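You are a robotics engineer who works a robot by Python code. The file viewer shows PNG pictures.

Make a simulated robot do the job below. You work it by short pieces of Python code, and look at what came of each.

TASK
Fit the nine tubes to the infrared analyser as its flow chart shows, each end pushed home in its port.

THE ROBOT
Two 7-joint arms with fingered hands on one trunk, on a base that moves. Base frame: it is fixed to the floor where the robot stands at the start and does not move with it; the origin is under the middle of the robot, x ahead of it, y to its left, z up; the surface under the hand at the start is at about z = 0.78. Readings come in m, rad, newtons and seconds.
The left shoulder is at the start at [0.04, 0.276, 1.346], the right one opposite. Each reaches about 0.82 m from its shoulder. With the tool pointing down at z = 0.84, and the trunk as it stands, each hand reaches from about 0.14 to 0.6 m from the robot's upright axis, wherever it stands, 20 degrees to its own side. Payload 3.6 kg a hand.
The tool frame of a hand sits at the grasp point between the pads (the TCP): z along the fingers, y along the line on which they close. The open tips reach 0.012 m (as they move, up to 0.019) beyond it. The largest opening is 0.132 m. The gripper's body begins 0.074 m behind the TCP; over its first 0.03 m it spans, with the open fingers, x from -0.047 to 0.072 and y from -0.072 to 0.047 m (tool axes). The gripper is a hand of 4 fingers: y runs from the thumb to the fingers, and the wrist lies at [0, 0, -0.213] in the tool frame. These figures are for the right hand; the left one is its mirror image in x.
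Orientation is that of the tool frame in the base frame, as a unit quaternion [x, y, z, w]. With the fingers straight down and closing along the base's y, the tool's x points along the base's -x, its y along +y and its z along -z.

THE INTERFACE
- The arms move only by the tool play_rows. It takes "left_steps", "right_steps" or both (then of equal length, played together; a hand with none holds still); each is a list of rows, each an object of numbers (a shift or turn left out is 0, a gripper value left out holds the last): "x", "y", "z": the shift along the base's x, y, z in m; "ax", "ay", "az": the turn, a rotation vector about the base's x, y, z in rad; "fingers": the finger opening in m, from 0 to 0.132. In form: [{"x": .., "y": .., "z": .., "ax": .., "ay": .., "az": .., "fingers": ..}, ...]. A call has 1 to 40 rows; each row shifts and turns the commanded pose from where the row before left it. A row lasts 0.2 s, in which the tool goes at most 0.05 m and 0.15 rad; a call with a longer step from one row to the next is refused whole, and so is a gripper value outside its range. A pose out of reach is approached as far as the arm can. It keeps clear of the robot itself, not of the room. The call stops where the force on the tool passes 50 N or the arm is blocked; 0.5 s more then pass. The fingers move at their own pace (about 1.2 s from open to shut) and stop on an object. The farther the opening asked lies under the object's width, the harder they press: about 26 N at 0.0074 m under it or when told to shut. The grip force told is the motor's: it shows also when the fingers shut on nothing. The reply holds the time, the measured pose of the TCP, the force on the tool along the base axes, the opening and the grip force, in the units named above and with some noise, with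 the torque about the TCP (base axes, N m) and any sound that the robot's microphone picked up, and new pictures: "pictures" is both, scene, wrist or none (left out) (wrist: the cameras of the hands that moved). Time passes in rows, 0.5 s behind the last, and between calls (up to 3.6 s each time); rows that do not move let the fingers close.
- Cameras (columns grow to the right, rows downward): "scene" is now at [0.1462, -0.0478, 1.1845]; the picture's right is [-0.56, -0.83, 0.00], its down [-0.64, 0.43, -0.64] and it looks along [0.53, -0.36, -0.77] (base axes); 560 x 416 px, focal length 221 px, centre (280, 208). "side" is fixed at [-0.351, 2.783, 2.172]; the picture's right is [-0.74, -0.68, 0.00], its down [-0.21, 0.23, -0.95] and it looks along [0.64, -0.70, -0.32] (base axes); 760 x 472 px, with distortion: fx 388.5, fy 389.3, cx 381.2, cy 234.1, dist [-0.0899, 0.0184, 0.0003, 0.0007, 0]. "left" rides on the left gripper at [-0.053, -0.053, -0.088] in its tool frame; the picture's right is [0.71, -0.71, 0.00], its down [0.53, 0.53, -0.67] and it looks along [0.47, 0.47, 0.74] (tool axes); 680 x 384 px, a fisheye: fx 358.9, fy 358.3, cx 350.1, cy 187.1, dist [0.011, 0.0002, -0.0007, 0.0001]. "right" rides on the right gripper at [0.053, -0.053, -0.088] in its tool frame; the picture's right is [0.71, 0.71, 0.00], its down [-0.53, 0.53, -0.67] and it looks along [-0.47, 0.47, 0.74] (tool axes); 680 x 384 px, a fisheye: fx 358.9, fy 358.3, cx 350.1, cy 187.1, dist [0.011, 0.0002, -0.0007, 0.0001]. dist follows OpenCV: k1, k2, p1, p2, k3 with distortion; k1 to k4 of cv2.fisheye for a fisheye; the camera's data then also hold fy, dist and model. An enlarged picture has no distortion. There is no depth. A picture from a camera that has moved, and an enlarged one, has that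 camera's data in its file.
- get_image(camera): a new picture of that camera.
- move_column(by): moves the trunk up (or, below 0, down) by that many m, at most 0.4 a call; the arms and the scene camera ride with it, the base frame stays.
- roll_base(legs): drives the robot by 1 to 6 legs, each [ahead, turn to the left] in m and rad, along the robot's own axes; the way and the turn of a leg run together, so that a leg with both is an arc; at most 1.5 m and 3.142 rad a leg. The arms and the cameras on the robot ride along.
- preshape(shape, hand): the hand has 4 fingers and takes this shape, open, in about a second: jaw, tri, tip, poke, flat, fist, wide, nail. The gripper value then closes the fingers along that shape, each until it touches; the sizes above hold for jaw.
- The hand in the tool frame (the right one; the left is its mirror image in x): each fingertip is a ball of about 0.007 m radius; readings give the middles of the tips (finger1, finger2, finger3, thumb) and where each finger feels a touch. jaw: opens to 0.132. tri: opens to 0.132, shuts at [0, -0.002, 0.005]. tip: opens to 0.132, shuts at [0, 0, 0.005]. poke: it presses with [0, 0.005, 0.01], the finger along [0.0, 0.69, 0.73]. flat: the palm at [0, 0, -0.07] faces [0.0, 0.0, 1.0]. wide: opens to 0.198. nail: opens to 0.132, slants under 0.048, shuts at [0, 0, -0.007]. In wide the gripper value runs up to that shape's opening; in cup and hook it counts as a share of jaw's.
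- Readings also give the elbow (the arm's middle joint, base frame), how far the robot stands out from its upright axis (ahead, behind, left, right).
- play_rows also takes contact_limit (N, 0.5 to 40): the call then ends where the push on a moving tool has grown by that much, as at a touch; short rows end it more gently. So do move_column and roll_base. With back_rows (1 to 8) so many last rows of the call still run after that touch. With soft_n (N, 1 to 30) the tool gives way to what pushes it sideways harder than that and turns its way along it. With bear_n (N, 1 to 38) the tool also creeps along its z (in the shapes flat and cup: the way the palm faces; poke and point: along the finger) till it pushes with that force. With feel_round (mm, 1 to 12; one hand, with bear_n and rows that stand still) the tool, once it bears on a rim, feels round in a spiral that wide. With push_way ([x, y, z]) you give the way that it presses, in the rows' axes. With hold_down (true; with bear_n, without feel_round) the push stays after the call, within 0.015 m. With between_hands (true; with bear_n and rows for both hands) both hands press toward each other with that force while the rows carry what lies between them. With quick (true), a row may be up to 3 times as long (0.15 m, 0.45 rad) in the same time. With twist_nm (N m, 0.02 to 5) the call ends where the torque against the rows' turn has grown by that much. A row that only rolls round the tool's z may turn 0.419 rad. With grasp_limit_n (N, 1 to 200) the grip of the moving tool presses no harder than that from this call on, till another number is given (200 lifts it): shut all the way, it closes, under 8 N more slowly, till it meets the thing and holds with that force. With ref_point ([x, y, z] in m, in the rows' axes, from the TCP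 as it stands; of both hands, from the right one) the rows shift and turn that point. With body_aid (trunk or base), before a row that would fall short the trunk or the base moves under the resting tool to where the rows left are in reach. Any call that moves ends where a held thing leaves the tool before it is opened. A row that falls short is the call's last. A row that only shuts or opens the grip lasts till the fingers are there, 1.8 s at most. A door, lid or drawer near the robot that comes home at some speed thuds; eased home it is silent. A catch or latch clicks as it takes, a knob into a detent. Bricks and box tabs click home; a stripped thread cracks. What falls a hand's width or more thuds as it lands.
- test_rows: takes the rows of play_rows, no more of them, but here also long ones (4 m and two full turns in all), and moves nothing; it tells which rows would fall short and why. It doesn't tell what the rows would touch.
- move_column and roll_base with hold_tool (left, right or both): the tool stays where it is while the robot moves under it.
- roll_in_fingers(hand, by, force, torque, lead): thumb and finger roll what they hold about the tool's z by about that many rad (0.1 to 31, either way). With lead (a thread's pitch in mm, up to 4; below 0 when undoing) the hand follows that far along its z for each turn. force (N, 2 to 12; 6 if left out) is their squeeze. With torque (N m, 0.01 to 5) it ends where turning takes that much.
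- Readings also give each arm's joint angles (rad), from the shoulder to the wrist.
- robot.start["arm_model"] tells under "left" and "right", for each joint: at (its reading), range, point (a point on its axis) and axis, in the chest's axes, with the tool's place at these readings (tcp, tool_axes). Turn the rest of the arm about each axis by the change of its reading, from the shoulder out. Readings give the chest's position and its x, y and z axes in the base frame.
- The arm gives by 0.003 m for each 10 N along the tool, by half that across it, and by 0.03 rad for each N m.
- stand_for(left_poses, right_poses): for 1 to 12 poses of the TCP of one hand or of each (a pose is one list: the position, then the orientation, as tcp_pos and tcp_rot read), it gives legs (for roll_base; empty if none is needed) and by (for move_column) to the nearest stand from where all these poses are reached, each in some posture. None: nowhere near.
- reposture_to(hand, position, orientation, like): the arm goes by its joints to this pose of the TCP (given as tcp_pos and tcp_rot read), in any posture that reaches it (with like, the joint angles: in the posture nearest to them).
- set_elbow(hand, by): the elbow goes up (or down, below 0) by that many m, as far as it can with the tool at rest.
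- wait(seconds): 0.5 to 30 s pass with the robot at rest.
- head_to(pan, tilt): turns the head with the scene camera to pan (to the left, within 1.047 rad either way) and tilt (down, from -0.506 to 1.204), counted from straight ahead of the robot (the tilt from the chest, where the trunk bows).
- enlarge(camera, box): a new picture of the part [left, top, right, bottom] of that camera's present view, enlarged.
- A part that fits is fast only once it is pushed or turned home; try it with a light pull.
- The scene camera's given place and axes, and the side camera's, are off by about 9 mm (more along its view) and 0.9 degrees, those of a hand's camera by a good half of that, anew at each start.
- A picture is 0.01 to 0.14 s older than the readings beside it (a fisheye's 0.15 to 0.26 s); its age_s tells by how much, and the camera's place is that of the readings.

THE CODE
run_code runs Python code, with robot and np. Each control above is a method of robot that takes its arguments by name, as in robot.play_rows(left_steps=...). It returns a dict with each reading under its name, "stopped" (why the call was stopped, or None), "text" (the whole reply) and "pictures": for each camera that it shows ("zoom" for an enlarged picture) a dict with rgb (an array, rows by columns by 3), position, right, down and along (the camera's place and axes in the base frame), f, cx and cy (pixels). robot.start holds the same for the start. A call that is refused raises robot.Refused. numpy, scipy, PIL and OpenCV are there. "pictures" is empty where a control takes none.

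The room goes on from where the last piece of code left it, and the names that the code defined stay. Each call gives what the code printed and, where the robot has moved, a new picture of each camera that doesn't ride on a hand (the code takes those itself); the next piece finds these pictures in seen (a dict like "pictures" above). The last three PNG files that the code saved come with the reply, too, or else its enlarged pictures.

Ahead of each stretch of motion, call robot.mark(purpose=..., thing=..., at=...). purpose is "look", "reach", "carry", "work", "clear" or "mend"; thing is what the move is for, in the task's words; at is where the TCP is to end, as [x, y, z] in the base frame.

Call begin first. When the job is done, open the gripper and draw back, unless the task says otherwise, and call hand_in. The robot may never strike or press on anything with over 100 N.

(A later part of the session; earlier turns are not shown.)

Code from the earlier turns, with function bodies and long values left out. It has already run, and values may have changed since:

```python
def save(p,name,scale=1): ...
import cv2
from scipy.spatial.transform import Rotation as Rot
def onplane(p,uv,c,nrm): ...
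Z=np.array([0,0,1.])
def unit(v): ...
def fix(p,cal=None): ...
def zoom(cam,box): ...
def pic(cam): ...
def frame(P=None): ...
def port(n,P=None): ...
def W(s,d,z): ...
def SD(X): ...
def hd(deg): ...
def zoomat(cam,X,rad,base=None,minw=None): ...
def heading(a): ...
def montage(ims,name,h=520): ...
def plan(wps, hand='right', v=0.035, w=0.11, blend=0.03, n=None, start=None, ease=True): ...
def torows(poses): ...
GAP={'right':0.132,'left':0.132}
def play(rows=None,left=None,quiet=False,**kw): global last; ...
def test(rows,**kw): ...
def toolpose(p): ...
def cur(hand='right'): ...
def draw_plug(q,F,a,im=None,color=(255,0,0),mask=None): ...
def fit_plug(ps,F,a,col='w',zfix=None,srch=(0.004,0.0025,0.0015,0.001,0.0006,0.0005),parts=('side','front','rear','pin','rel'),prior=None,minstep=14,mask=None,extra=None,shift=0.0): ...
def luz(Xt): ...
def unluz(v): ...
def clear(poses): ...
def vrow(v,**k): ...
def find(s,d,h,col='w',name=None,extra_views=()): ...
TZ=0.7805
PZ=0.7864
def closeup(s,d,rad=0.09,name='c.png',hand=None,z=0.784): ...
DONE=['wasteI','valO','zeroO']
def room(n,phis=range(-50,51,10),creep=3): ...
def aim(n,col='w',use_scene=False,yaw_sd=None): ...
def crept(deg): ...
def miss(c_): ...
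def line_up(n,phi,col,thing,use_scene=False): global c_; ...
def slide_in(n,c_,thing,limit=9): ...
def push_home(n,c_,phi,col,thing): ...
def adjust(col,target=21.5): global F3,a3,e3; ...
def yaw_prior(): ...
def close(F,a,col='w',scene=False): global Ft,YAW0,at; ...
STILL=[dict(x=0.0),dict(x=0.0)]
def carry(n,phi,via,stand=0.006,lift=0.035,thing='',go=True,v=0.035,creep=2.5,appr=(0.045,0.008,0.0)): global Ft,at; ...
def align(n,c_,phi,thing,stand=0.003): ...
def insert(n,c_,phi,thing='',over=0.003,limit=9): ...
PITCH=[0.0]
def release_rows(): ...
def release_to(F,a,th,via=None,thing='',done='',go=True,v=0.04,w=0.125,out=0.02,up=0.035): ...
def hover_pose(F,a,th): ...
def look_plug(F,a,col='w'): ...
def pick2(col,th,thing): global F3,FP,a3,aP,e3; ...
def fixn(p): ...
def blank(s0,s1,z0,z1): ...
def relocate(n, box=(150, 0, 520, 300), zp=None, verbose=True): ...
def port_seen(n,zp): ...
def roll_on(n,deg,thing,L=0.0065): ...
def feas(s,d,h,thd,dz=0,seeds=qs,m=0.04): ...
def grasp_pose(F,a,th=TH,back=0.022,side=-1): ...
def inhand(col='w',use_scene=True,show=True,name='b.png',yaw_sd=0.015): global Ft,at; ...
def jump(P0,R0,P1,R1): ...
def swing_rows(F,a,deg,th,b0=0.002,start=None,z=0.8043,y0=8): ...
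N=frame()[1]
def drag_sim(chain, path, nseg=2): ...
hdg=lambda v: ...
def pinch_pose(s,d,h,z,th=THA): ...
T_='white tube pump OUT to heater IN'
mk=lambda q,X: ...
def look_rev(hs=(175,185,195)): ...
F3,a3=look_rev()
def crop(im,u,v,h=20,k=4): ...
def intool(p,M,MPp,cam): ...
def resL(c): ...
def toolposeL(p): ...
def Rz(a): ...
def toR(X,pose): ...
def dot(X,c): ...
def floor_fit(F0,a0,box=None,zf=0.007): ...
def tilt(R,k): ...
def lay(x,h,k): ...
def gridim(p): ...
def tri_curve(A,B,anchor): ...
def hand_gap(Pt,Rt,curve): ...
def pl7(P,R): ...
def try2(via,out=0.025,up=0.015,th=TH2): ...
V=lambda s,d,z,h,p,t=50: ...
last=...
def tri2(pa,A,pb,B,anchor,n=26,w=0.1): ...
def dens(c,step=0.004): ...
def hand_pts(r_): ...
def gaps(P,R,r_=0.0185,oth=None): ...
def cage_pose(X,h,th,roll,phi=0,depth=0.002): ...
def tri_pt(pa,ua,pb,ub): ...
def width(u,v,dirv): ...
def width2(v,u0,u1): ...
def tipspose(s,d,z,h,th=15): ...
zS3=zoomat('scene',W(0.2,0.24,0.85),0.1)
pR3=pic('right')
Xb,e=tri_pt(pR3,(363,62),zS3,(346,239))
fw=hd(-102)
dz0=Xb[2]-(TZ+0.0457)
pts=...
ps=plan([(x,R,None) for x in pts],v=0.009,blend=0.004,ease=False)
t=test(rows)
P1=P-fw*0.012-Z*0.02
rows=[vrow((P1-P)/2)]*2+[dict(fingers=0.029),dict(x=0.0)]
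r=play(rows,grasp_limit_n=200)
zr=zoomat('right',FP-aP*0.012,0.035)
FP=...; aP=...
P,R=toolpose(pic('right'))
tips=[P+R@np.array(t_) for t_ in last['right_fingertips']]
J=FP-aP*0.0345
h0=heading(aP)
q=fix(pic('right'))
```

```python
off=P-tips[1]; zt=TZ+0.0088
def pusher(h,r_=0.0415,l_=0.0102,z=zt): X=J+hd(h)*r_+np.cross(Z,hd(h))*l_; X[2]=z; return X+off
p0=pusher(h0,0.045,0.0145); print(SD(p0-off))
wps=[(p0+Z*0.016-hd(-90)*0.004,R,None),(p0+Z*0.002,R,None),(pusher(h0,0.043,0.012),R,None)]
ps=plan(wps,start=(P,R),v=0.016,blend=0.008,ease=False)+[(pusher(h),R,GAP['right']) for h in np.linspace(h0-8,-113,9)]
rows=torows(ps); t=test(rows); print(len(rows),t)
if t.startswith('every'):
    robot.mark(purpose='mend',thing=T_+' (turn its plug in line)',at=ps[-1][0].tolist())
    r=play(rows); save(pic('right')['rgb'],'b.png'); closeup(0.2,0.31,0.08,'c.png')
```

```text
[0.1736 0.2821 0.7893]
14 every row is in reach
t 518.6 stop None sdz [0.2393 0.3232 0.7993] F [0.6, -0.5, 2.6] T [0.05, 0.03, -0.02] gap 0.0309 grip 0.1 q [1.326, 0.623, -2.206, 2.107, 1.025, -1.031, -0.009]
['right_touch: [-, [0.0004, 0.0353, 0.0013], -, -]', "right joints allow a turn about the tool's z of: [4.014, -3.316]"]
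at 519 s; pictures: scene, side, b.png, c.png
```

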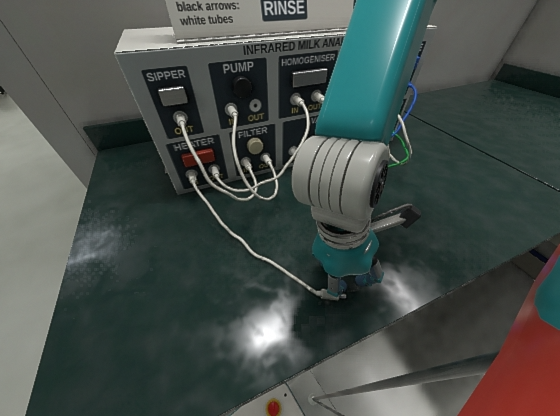

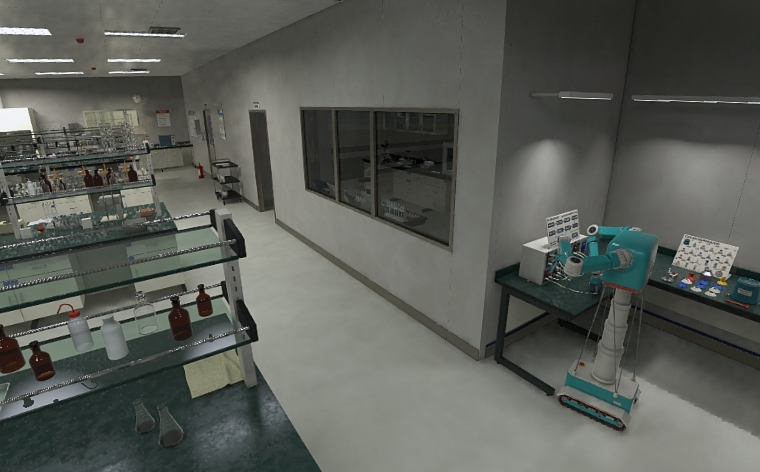

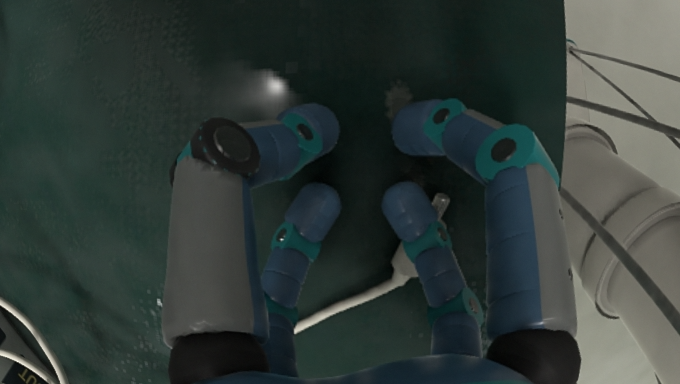

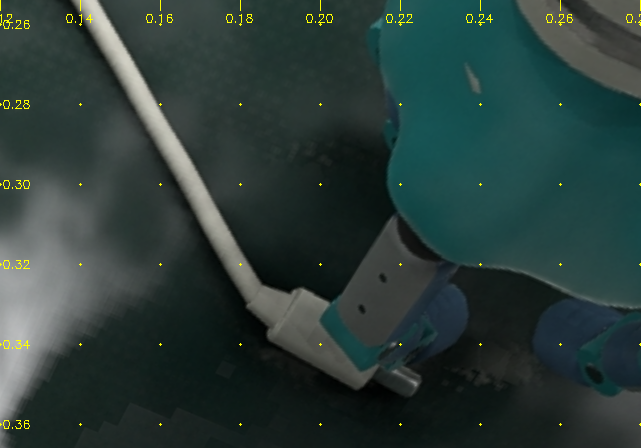

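```python
FP,aP=W(0.214,0.3465,PZ),hd(-121); TH2=np.radians(53); P,R=cur(); Ph,Rg=hover_pose(FP,aP,TH2); Pg,_=grasp_pose(FP,aP,TH2,0.0215); Pg[2]=TZ+0.018
wps=[(P+Z*0.03+N*0.003,None,None),(Ph+Z*0.035,Rg,None),(Ph+Z*0.004,Rg,None)]
ps=plan(wps,v=0.03,w=0.135,blend=0.02); rows=torows(ps)+STILL[:1]; t=test(rows+[vrow(Pg-Ph-Z*0.004)]); print(len(rows),t,clear(ps),min(min(v[0] for v in gaps(p[0],p[1],0.021).values()) for p in ps[2:]))
if t.startswith('every'):
    robot.mark(purpose='reach',thing=T_,at=Pg.tolist())
    r=play(rows); print(r['right_fingertips']); FP,aP=find(0.214,0.3465,-121,'w',name='a.png'); F2,a2=look_plug(FP,aP,'w')
```

```text
19 every row is in reach ('panel', (0.184, 'joint', 17), 'table', (0.029, 'kn0', 18)) 21
t 522.8 stop None sdz [0.1809 0.3245 0.8219] F [0.2, 0.4, 0.6] T [0.03, 0.01, 0.01] gap 0.0301 grip 0.1 q [1.225, 0.244, -1.976, 1.396, 1.855, -1.602, 1.347]
["right joints allow a turn about the tool's z of: [1.745, -4.363]"]
[[0.0223, 0.0001, 0.0048], [-0.0001, 0.0211, 0.0055], [-0.0216, 0.0003, 0.0049], [0.0001, -0.0218, 0.0052]]
plug at [0.2118 0.3442 0.7864] heading -121.3 [(58, 63)]
hand cam: diff [-2.8582  0.0406  0.66  ] heading -121.9 (was -121.3) [(51, 51)]
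at 523 s; pictures: scene, side, a.png, b.png
```

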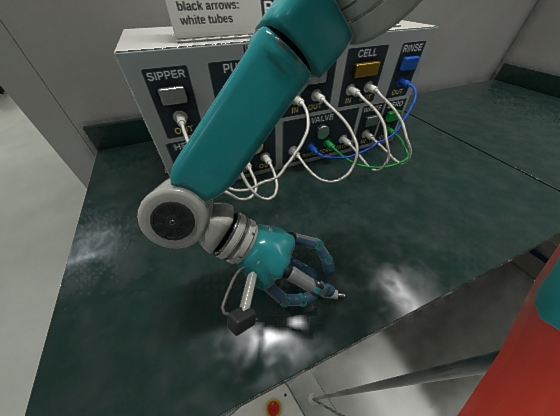

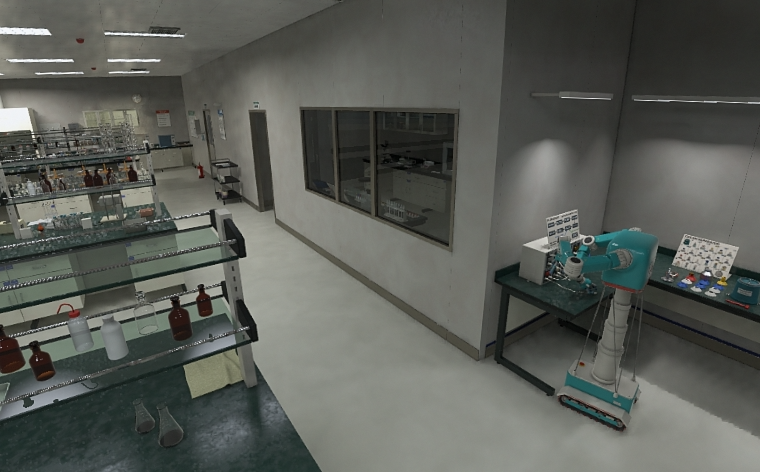

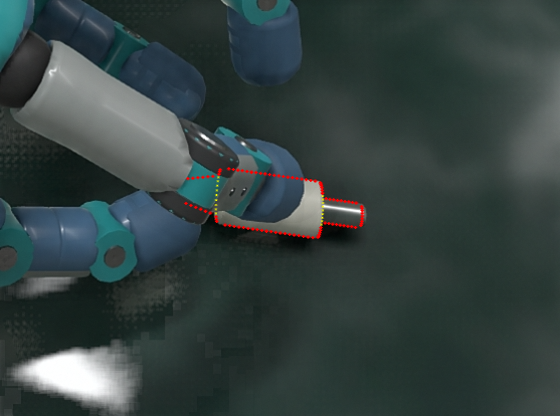

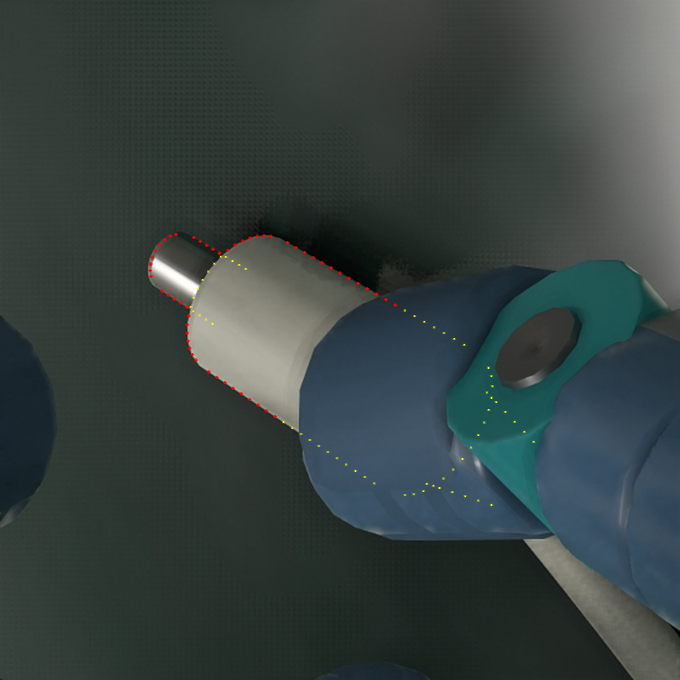

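```python
TH2=np.radians(52.5); ok=pick2('w',TH2,T_); print(ok)
P,R=last['campose']; Ft,at=unluz([0,0.0033,0.0228]),unit(unluz([0,np.cos(np.radians(49)),np.sin(np.radians(49))]))
viaO=[(0.235,0.26,0.89,-75,0),(0.2,0.15,0.985,-25,15)]
carry('pumpO',33,viaO,thing=T_,go=False,creep=2.5,appr=(0.035,0.012,0.0))
```

```text
hand cam: diff [-2.8681  0.0421  0.6681] heading -121.9 (was -121.3) [(51, 51)]
t 524.7 stop stopped in row 6 (right hand): the force on the tool changed by as much as was asked; the commanded pose now lies on the row's line, as far along as the tool got sdz [0.1933 0.3354 0.8016] F [-1.1, -0.2, 2.2] T [-0.01, -0.05, -0.04] gap 0.0303 grip 0.1 q [1.18, 0.253, -1.997, 1.396, 1.819, -1.562, 1.353]
['right_touch: [-, [0.0035, 0.0392, -0.0032], -, -]', "right joints allow a turn about the tool's z of: [1.92, -4.363]", "stopped in row 6 (right hand): the force on the tool changed by as much as was asked; the commanded pose now lies on the row's line, as far along as the tool got"]
face from pinch (along,left,up) [21.2733 -0.0045 -2.815 ] yaw 1.1 [(57, 62)] tcp z 0.8017
True
28 ('panel', (0.038, 'kn2', 24), 'table', (0.008, 'kn0', 0)) every row is in reach
at 525 s; pictures: scene, side, b.png
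```

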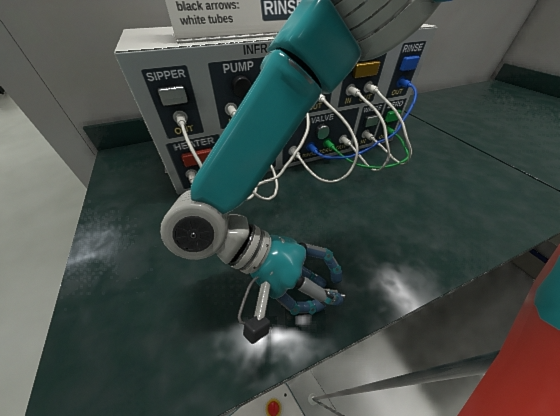

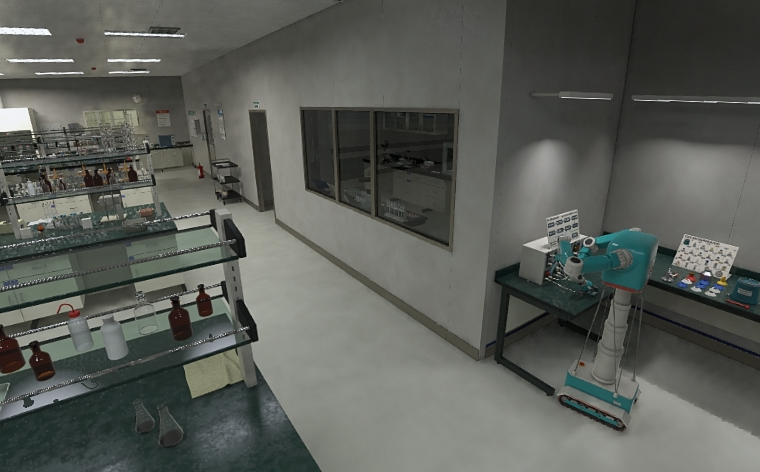

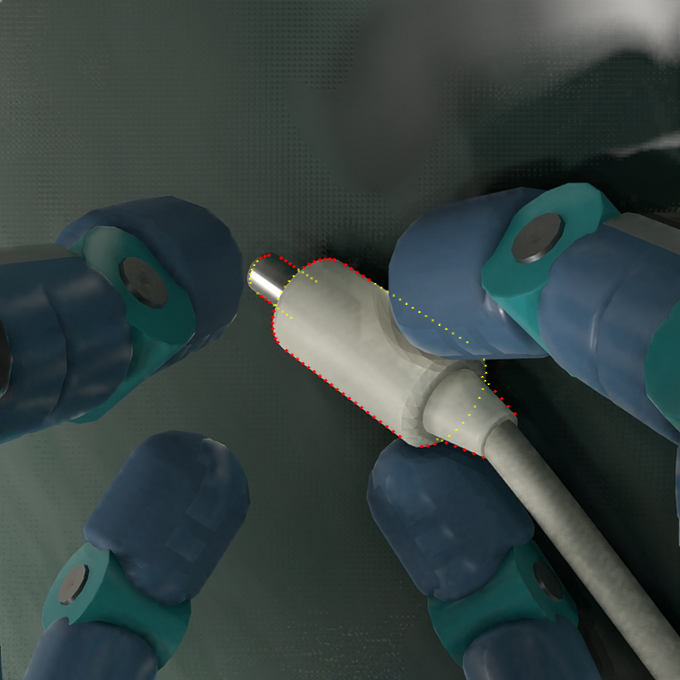

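```python
P,R=cur(); print(P, last.get('right_force'))
d=-Z*0.0012+a3*0.0008
robot.mark(purpose='reach',thing=T_,at=(P+d).tolist())
r=play([vrow(d)]); print(r['stopped'], r.get('right_force'), r.get('right_touch'))
last['campose']=toolpose(pic('right'))
F,a,ps=close(F3,a3,'w')
print(last.get('right_opening'), last.get('right_touch'), last.get('right_force'))
f=luz(Ft)*1000; h=luz(at); th=np.arctan2(h[2],h[1]); print('offset',(f[1]+10.1)*np.sin(th)-(f[2]-3.8)*np.cos(th))
print(last['text'])
```

```text
[ 0.2192 -0.198   0.8017] None
t 525.4 stop None sdz [0.1935 0.3336 0.8029] F [0.5, 0.9, 5.4] T [0.06, -0.09, 0.05] gap 0.0304 grip 0.1 q [1.18, 0.251, -1.997, 1.393, 1.817, -1.564, 1.349]
['right_touch: [[0.0382, 0.0046, -0.0034], [0.0037, 0.038, -0.0032], -, -]', "right joints allow a turn about the tool's z of: [1.92, -4.363]"]
None None [[0.0382, 0.0046, -0.0034], [0.0037, 0.038, -0.0032], None, None]
t 527.6 stop None sdz [0.1939 0.3338 0.8009] F [-0.2, 0.1, -0.3] T [0.02, 0.0, 0.01] gap 0.0076 grip 26.3 q [1.176, 0.251, -1.998, 1.389, 1.817, -1.562, 1.347]
['right_mean force: [0.01, 0.12, 1.78]', 'right_touch: [[0.0128, 0.002, 0.0041], [0.0033, 0.0105, 0.0036], -, -]', "right joints allow a turn about the tool's z of: [1.92, -4.363]"]
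[[0.0145, -0.0009, 0.0041], [-0.0001, 0.0128, 0.0032], [-0.0039, 0.0006, 0.0047], [-0.0004, -0.0051, 0.0053]]
face [-1.2236  1.8158 24.0446] theta 56.8 yaw -2.8 [(35, 35)] shift [0. 0. 0.]
None [[0.0128, 0.002, 0.0041], [0.0033, 0.0105, 0.0036], None, None] None
offset -1.0954379465900406
time: 527.6
left_tcp_pos: [0.3619, 0.2903, 1.1052]
left_tcp_rot: [-0.602, 0.798, 0.0, 0.0]
left_ft_force: [-0.6, 0.1, 0.5]
left_mean force: [-0.1, -0.11, -0.05]
left_torque: [-0.02, 0.01, -0.01]
left_finger_gap: 0.0496
left_gripper_force: 0.1
left_shape: nail
left_fingertips: [[-0.096, -0.0005, -0.0088], [-0.0001, 0.031, -0.0061], [0.0961, -0.0002, -0.0087], [0.0, -0.0325, -0.0055]]
left_joint angles: [1.009, 1.269, -0.73, 2.199, -1.487, 1.765, 0.855]
left_elbow: [0.2151, 0.5335, 1.2627]
right_tcp_pos: [0.2208, -0.1994, 0.8009]
right_tcp_rot: [0.629, 0.638, -0.444, 0.001]
right_ft_force: [-0.2, 0.1, -0.3]
right_mean force: [0.01, 0.12, 1.78]
right_torque: [0.02, 0.0, 0.01]
right_finger_gap: 0.0076
right_gripper_force: 26.3
right_shape: jaw
right_fingertips: [[0.0145, -0.0009, 0.0041], [-0.0001, 0.0128, 0.0032], [-0.0039, 0.0006, 0.0047], [-0.0004, -0.0051, 0.0053]]
right_touch: [[0.0128, 0.002, 0.0041], [0.0033, 0.0105, 0.0036], -, -]
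right_joint angles: [1.176, 0.251, -1.998, 1.389, 1.817, -1.562, 1.347]
right_elbow: [0.321, -0.2848, 1.1356]
right joints allow a turn about the tool's z of: [1.92, -4.363]
trunk travel left (down, up): [-0.536, 0.139]
robot x, y, heading: [-0.0018, -0.0025, -0.01]
stands out: [0.453, 0.253, 0.608, 0.353]
chest position: [0.0016, -0.0047, 1.2596]
chest axes: [[1.0, -0.0048, -0.0062], [0.0048, 1.0, 0.0], [0.0062, 0.0, 1.0]]
head pan, tilt: [-0.62, 0.801]
at 528 s; pictures: scene, side, b.png
```

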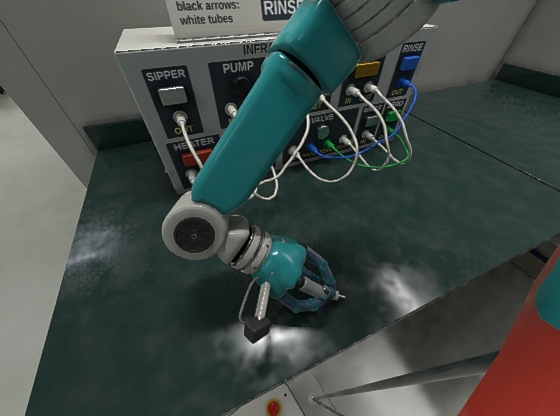

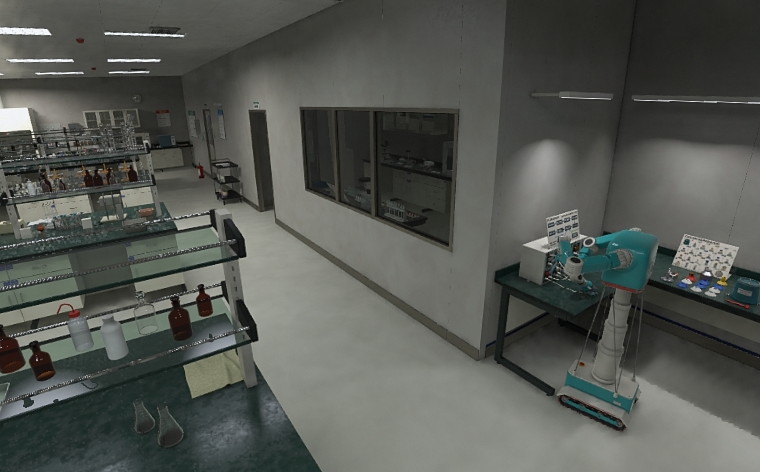

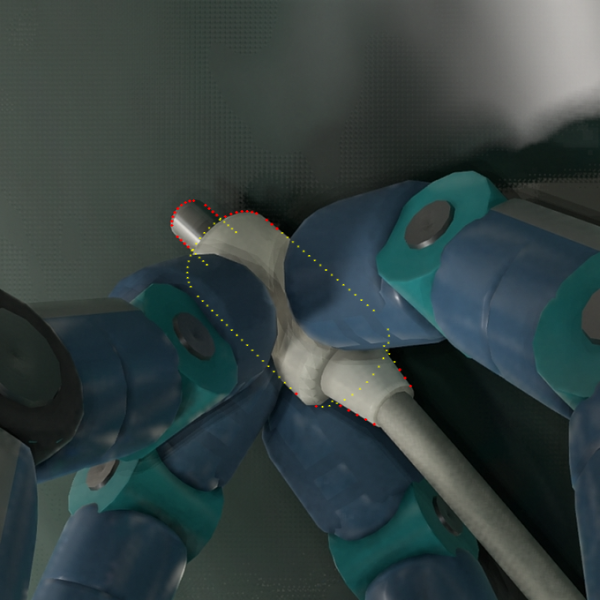

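```python
viaO=[(0.235,0.26,0.89,-75,0),(0.2,0.15,0.985,-25,15)]
ok=carry('pumpO',33,viaO,thing=T_,creep=2.5,appr=(0.035,0.012,0.0))
print(ok,last['right_finger_gap'],last.get('right_touch'))
if ok and last['right_finger_gap']>0.003:
    print(line_up('pumpO',33,'w',T_))
else:
    save(pic('right')['rgb'],'a.png')
```

```text
29 ('panel', (0.045, 'kn3', 25), 'table', (0.007, 'kn0', 0)) every row is in reach
t 533.6 stop None sdz [0.2116 0.0388 0.966 ] F [-0.2, -0.6, -1.6] T [0.01, 0.02, -0.04] gap 0.0077 grip 25.5 q [1.623, 0.955, -2.445, 2.086, -0.34, -1.079, 0.836]
['right_mean force: [-0.02, 0.29, 0.11]', 'right_touch: [[0.0127, 0.0013, 0.0033], [0.0036, 0.0105, 0.0058], -, -]', "right joints allow a turn about the tool's z of: [5.061, -3.84]"]
True 0.0077 [[0.0127, 0.0013, 0.0033], [0.0036, 0.0105, 0.0058], None, None]
face [-0.8021  1.5266 25.9248] theta 58.7 yaw -1.4 [(27, 32)] shift [0. 0. 0.]
print match: n 43 rms 0.39 port off [ 0.8642  0.1665 -0.4746] depth sd 0.13
ring [ 0.7836  0.1665 -0.461 ] 12.16 0.92
pin tip from port (s,d,z) [-2.605   4.8693 -1.7476] yaw 3.6 pitch -3.0
t 534.9 stop None sdz [0.2102 0.0375 0.9658] F [-0.2, -0.3, -0.6] T [0.02, 0.03, 0.02] gap 0.0077 grip 26.5 q [1.522, 0.969, -2.33, 2.082, -0.304, -1.175, 0.744]
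['right_touch: [[0.013, 0.0019, 0.0041], [0.003, 0.0103, 0.0064], -, -]', "right joints allow a turn about the tool's z of: [5.061, -3.84]"]
face [-1.9107  2.4224 24.8754] theta 55.2 yaw -4.4 [(29, 32)] shift [0. 0. 0.]
print match: n 42 rms 0.39 port off [ 0.9994  1.3688 -1.2466] depth sd 0.13
ring [ 0.9136  1.3688 -1.2023] 12.15 0.67
pin tip from port (s,d,z) [2.772  2.4217 0.524 ] yaw -4.6 pitch 1.1
True
at 535 s; pictures: scene, side, b.png
```

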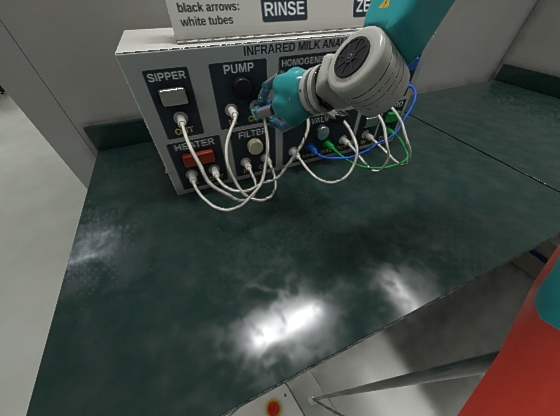

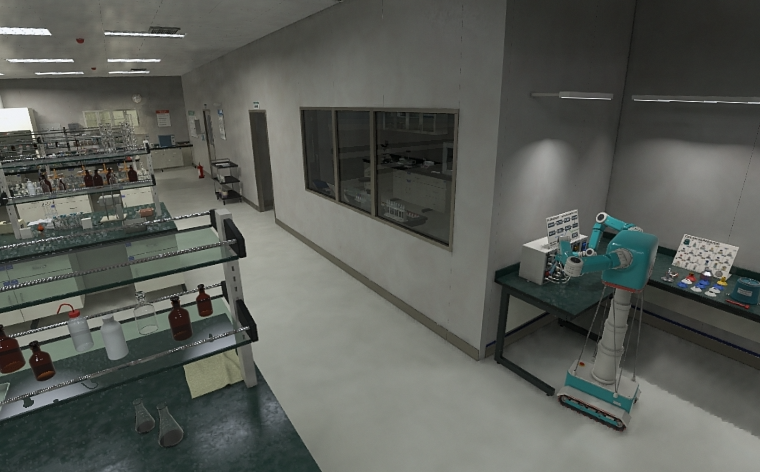

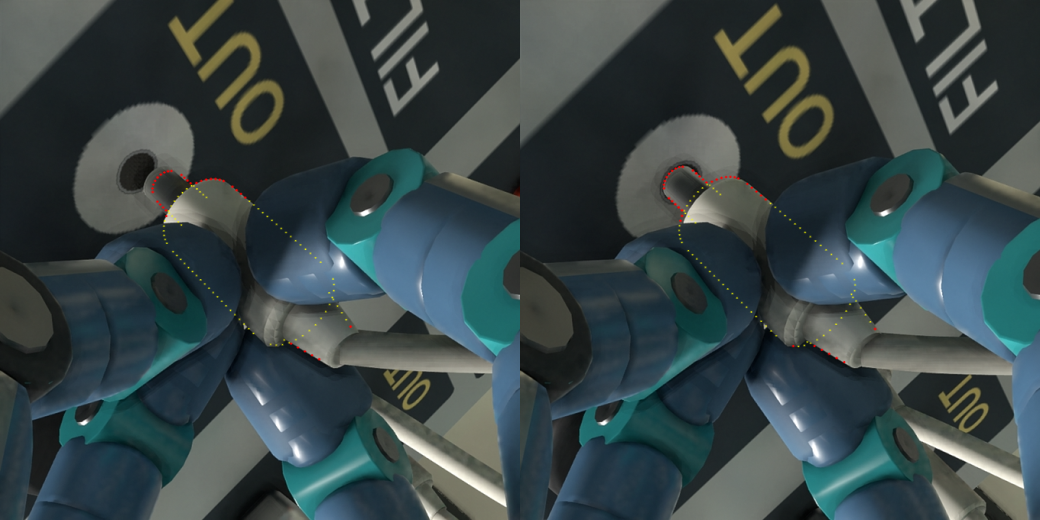

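```python
c_=aim('pumpO','w',use_scene=True)
montage(inhand.ims,'b.png',800)
print(miss(c_))
```

```text
face [-1.8359  2.4104 24.973 ] theta 55.1 yaw -4.6 [(28, 31), (6, 7)] shift [ 1.2041  2.3611 -0.2612]
print match: n 42 rms 0.39 port off [ 1.0001  1.37   -1.2467] depth sd 0.13
ring [ 0.8887  1.37   -1.1984] 12.15 0.67
pin tip from port (s,d,z) [2.7236 2.348  0.5122] yaw -4.8 pitch 1.1
(np.float64(0.0027713847266112677), np.float64(4.914047993405233))
at 535 s; pictures: b.png
```

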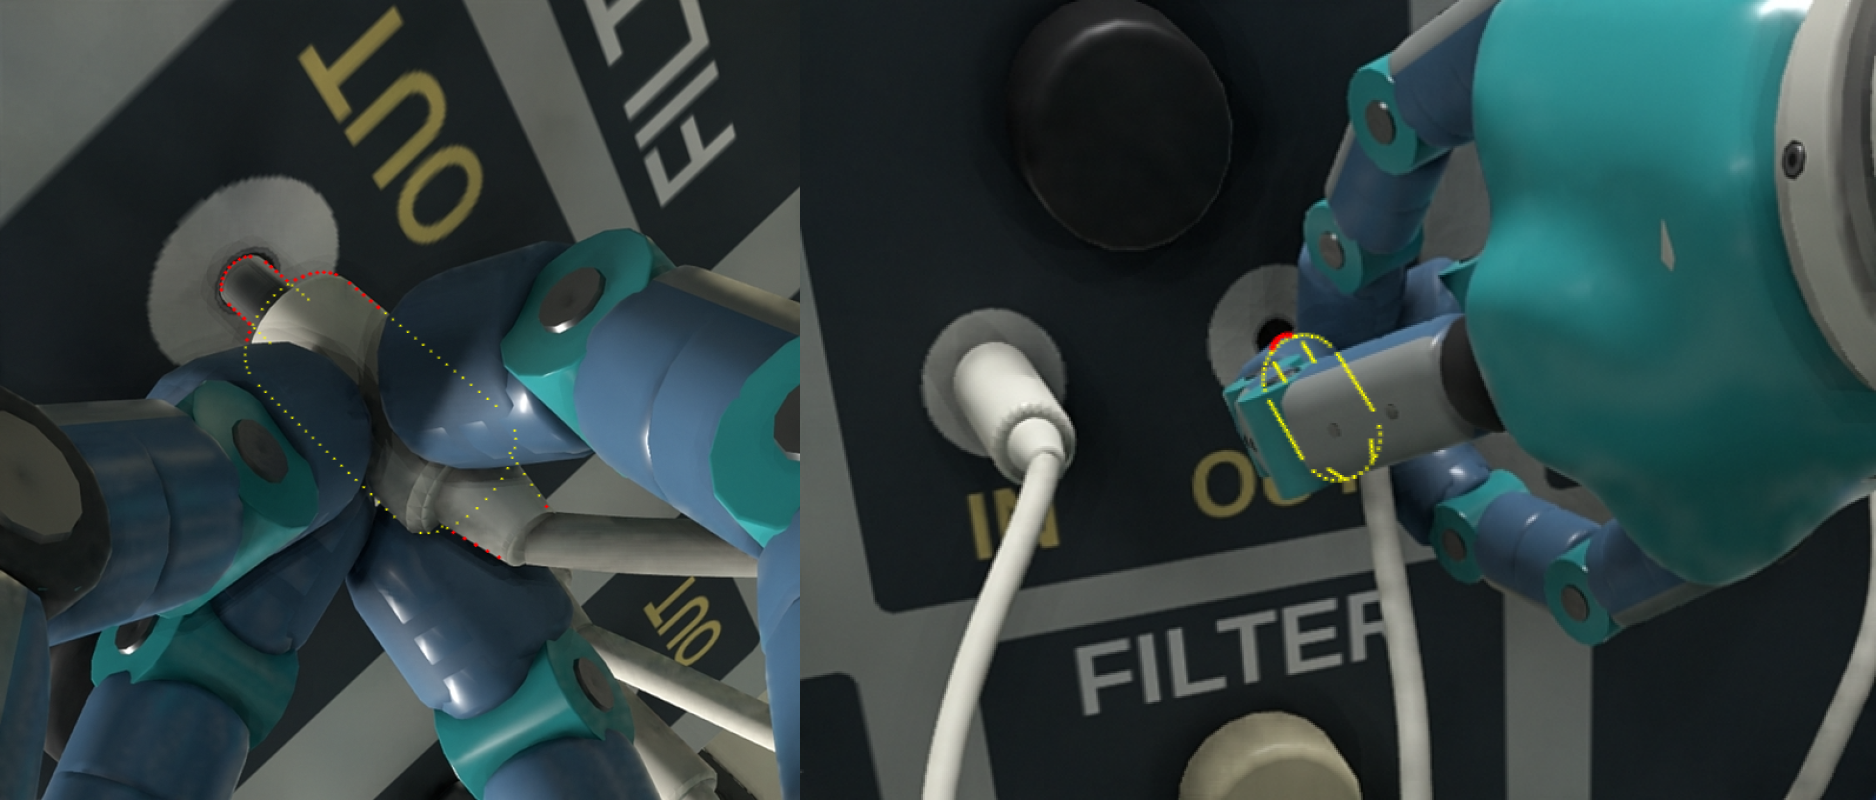

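```python
room('pumpO',phis=[25,33,40],creep=0)
```

```text
pumpO   25   5.3 knob    f2 |  -1.4 knob    f2 |   1.1 knob    f2
pumpO   33   8.9 knob    f2 |   2.7 knob    f2 |   3.7 knob    f2
pumpO   40   9.1 panel   f2 |   5.3 panel   f3 |   6.6 knob    f2
at 535 s; pictures: none, as the robot has not moved
```

```python
align('pumpO',c_,35,T_)
c_=aim('pumpO','w'); m=miss(c_); print(m); save(inhand.ims[0],'b.png')
if m[0]<0.0018 and m[1]<3.5 and inhand.inl[0][0]>0.75*inhand.inl[0][1]:
    ok=push_home('pumpO',c_,35,'w',T_); print(ok)
```

```text
t 535.9 stop None sdz [0.2113 0.0387 0.9655] F [-0.1, 0.3, -0.4] T [-0.01, -0.03, 0.02] gap 0.0077 grip 26.3 q [1.447, 1.063, -2.251, 2.065, -0.433, -1.037, 0.712]
['right_touch: [[0.0133, 0.0013, 0.0043], [0.003, 0.0107, 0.0064], -, -]', "right joints allow a turn about the tool's z of: [5.236, -4.014]"]
face [-2.6314  2.2083 23.4156] theta 52.9 yaw -6.4 [(32, 35)] shift [0. 0. 0.]
print match: n 37 rms 1.00 port off [ 0.5291  1.1092 -0.5529] depth sd 0.18
ring [ 0.3718  1.1092 -0.5779] 12.2 0.92
pin tip from port (s,d,z) [0.7571 4.8843 0.3364] yaw -2.6 pitch 1.1
(np.float64(0.0008284703193650851), np.float64(2.768506735089556))
t 538.2 stop None sdz [0.2109 0.02   0.9657] F [-4.3, 4.2, -1.1] T [0.04, 0.07, -0.03] gap 0.0077 grip 25.9 q [1.41, 1.098, -2.178, 1.99, -0.459, -0.885, 0.693]
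['right_touch: [[0.0132, 0.0029, 0.0047], [0.0027, 0.0107, 0.0062], -, -]', "right joints allow a turn about the tool's z of: [5.236, -4.014]", 'heard: snap']
face from port (s,d,z) [-0.5632 -1.1978 -0.5505] push 5.1
True
at 538 s; pictures: scene, side, b.png, a.png
```

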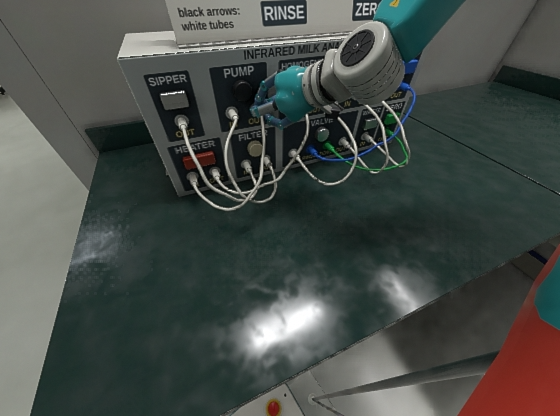

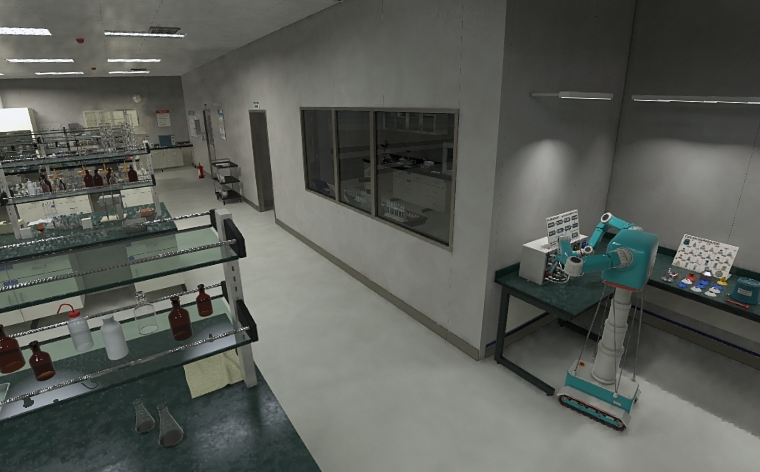

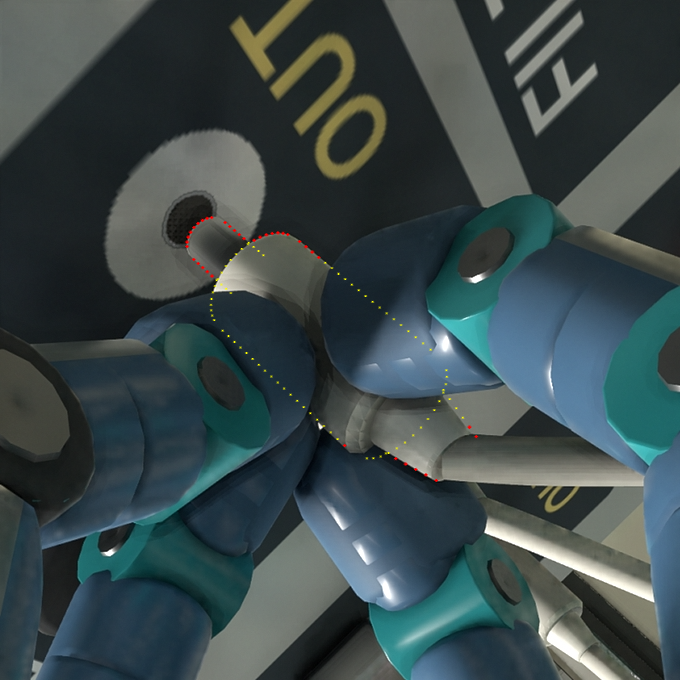

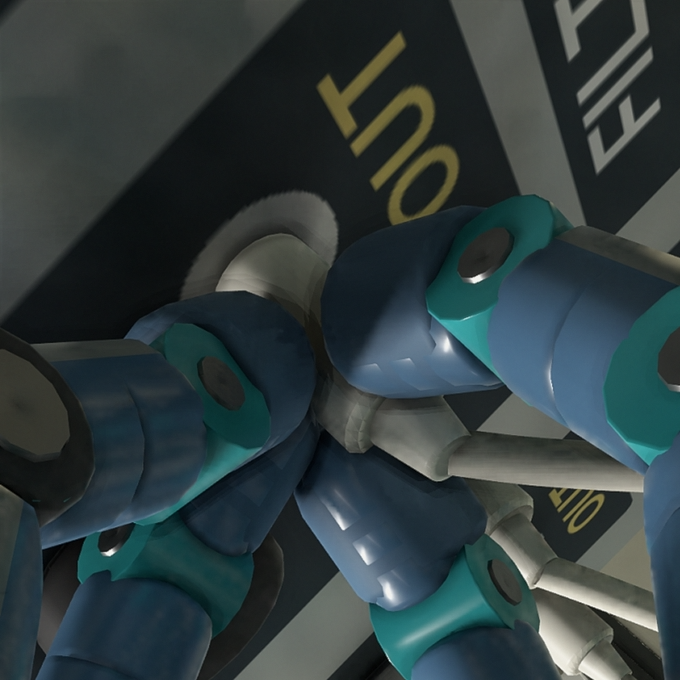

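```python
print(frame()); P,R=cur(); print(P,SD(P),R)
print('cam',SD(P+R@np.array([0.053,-0.053,-0.088])),'wrist',SD(P+R@np.array([0,0,-0.213])), 'elbow',SD(np.array(last['right_elbow'])))
print('head',SD(seen['scene']['position']),'shoulder',SD(np.array([0.04,-0.276,1.346])))
PITCH[0]=0
rel,P1,R1,vup=release_rows(); N=frame()[1]; print(vup,SD(P1))
```

```text
(array([ 0.5889, -0.083 ,  0.    ]), array([ 0.9759, -0.2183,  0.    ]), array([-0.2183, -0.9759,  0.    ]))
[ 0.5231 -0.2852  0.9658] [0.2117 0.02   0.9658] [[-0.4045 -0.3039  0.8626]
 [-0.2063  0.9492  0.2377]
 [-0.891  -0.0818 -0.4466]]
cam [0.3096 0.0814 0.9623] wrist [0.3012 0.1883 1.061 ] elbow [0.4736 0.2233 1.2933]
head [0.071  0.436  1.1344] shoulder [0.3081 0.4935 1.346 ]
[-0.1104 -0.4936  0.8627] [0.2152 0.038  0.9719]
at 538 s; pictures: none, as the robot has not moved
```

```python
wps=[(W(0.222,0.085,1.0),None,0.04),(W(0.30,0.17,1.05),None,0.08),(W(0.45,0.22,1.07),None,0.11)]
g0=GAP['right']; GAP['right']=0.029
poses=plan(wps,start=(P1,R1),blend=0.04,v=0.035); GAP['right']=g0
rows=torows(poses); t=test(rel+rows); print(len(rows),clear(poses),t)
if t.startswith('every'):
    robot.mark(purpose='clear',thing=T_,at=poses[-1][0].tolist())
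    r=play(rel,grasp_limit_n=5)
    if not r['stopped'] and np.linalg.norm(r['right_ft_force'])<4:
        r=play(rows)
        save(pic('right')['rgb'],'a.png')
```

```text
11 ('panel', (0.034, 'kn3', 0), 'table', (0.157, 'kn0', 0)) right hand would fall short: row 9, 10 (row 9: joint 3, 4 at its end (1 is at the shoulder); short by 0.012 m and 0.017 rad; another posture of the arm reaches the last pose; with body_aid the robot looks for a place from which the rows are in reach)
at 538 s; pictures: scene, side
```

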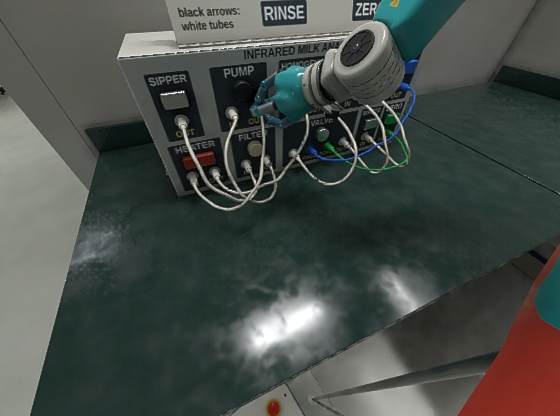

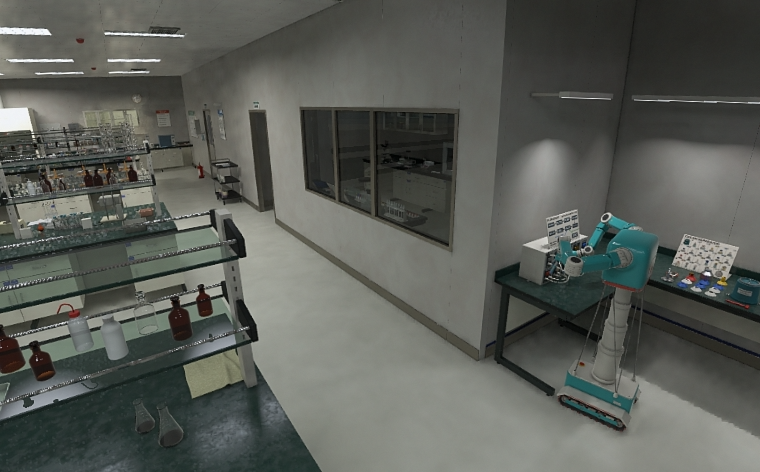

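```python
opts={}
for k,(e,rv) in enumerate([((0.45,0.20,1.04),(0,0,0.3)),((0.45,0.20,1.04),(0,0.3,0.3)),((0.42,0.19,1.04),(0,0,0)),((0.5,0.2,1.03),(0,0.3,0.4)),((0.5,0.22,1.03),(0,0.5,0.2))]):
    Re=Rot.from_rotvec(rv).as_matrix()@R1
    Rm=Rot.from_rotvec(np.array(rv)*0.35).as_matrix()@R1
    wps=[(W(0.222,0.085,1.0),None,0.04),(W(0.30,0.16,1.035),Rm,0.08),(W(*e),Re,0.11)]
    g0=GAP['right']; GAP['right']=0.029
    poses=plan(wps,start=(P1,R1),blend=0.04,v=0.035); GAP['right']=g0
    rows=torows(poses); t=test(rel+rows); print(k,len(rows),clear(poses),t[:150]); opts[k]=(poses,rows,t)
```

```text
0 11 ('panel', (0.034, 'kn3', 0), 'table', (0.157, 'kn0', 0)) every row is in reach
1 11 ('panel', (0.034, 'kn3', 0), 'table', (0.157, 'kn0', 0)) every row is in reach
2 10 ('panel', (0.034, 'kn3', 0), 'table', (0.157, 'kn0', 0)) every row is in reach
3 12 ('panel', (0.034, 'kn3', 0), 'table', (0.157, 'kn0', 0)) every row is in reach
4 12 ('panel', (0.034, 'kn3', 0), 'table', (0.157, 'kn0', 0)) every row is in reach
at 538 s; pictures: scene, side
```

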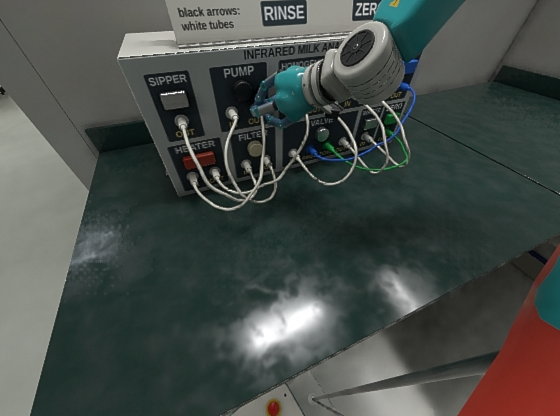

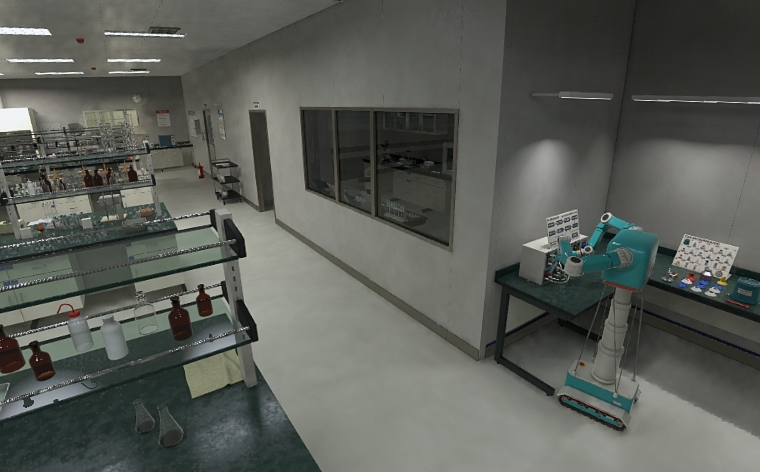

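```python
poses,rows,t=opts[4]
robot.mark(purpose='clear',thing=T_,at=poses[-1][0].tolist())
r=play(rel,grasp_limit_n=5)
if not r['stopped'] and np.linalg.norm(r['right_ft_force'])<4:
    r=play(rows)
    save(pic('right')['rgb'],'a.png')
```

```text
t 539.6 stop None sdz [0.2155 0.0364 0.9727] F [-0.7, -0.4, -0.6] T [0.01, 0.06, -0.02] gap 0.0295 grip 0.0 q [1.386, 1.145, -2.15, 2.063, -0.456, -0.918, 0.635]
["right joints allow a turn about the tool's z of: [5.236, -4.014]"]
t 542.7 stop None sdz [0.5004 0.2186 1.0315] F [0.7, 0.6, -0.7] T [-0.01, 0.03, 0.01] gap 0.1079 grip 0.0 q [0.424, 2.251, -1.353, 2.101, 0.141, 0.478, -0.234]
["right joints allow a turn about the tool's z of: [4.014, -3.665]"]
at 543 s; pictures: scene, side, a.png
```

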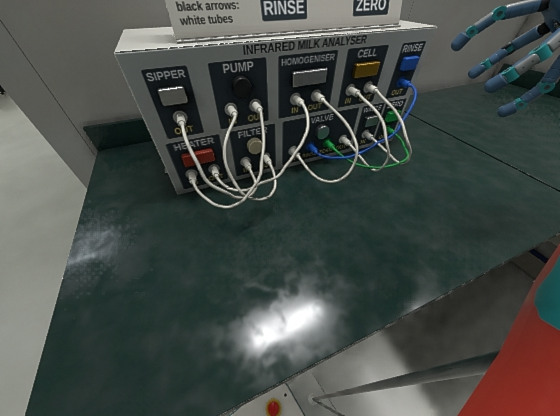

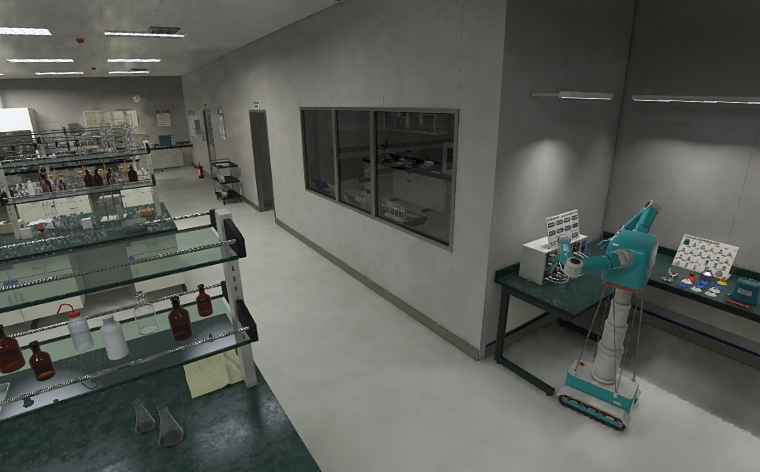

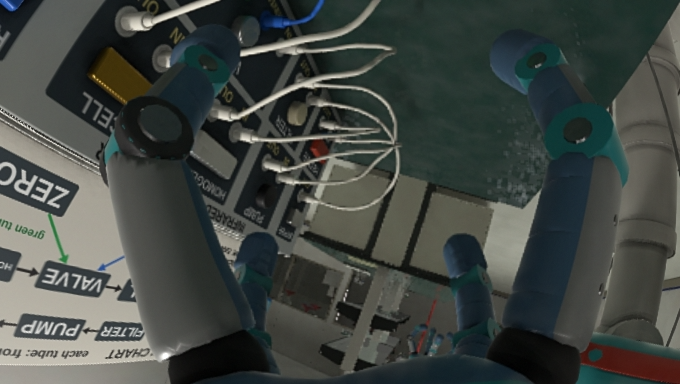

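```python
from PIL import Image
z1=zoom('scene',[140,60,310,220]); z2=zoom('scene',[275,40,435,195])
montage([z1['rgb'],z2['rgb']],'a.png',900)
names=['sipO','pumpI','pumpO','homI','homO','cellI','cellO','rinO','heatI','heatO','filtI','filtO','valI','valR','valZ','valO','wasteI','zeroO']
N=frame()[1]; tiles=[]
for n in names:
    q=zoomat('scene',port(n)-N*0.012,0.03); im=cv2.resize(np.array(q['rgb']),(300,300),interpolation=cv2.INTER_CUBIC).copy()
    cv2.putText(im,n,(5,20),cv2.FONT_HERSHEY_SIMPLEX,0.7,(255,255,0),2); tiles.append(im)
Image.fromarray(np.vstack([np.hstack(tiles[i:i+6]) for i in range(0,18,6)])).save('b.png')
print(sorted(DONE)==sorted(names),len(DONE))
```

```text
True 18
at 543 s; pictures: b.png
```

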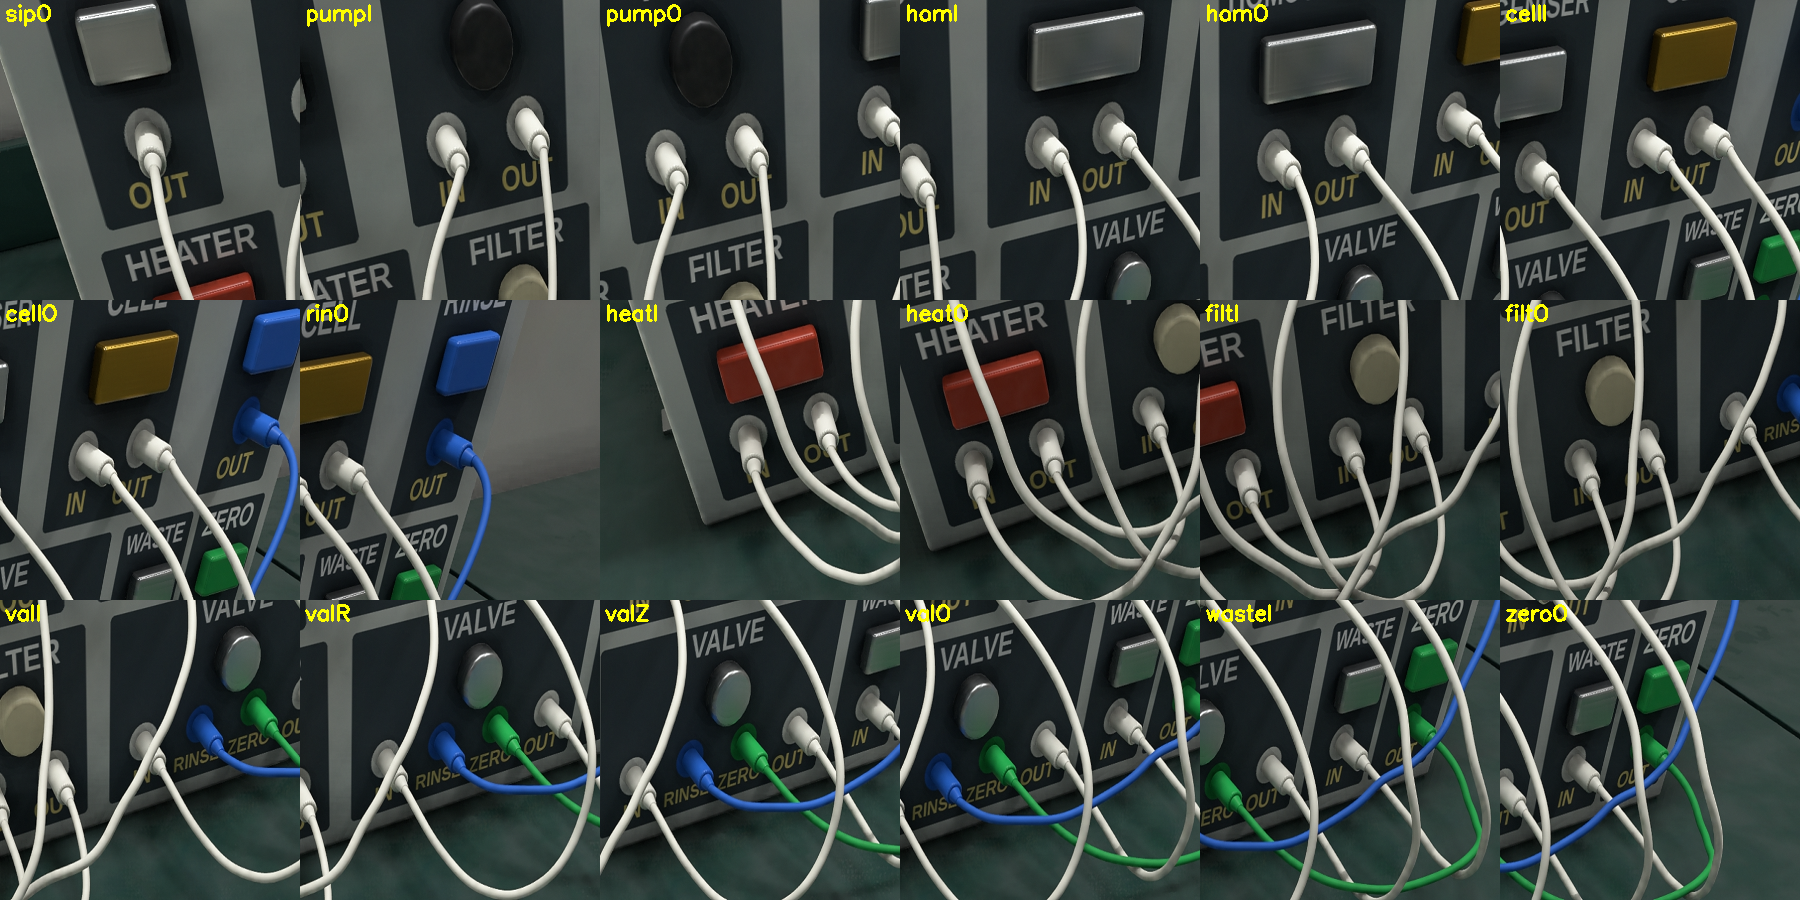

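View /dev/null/a.png

```text
The path /dev/null/a.png does not exist. Please provide a valid path.
```

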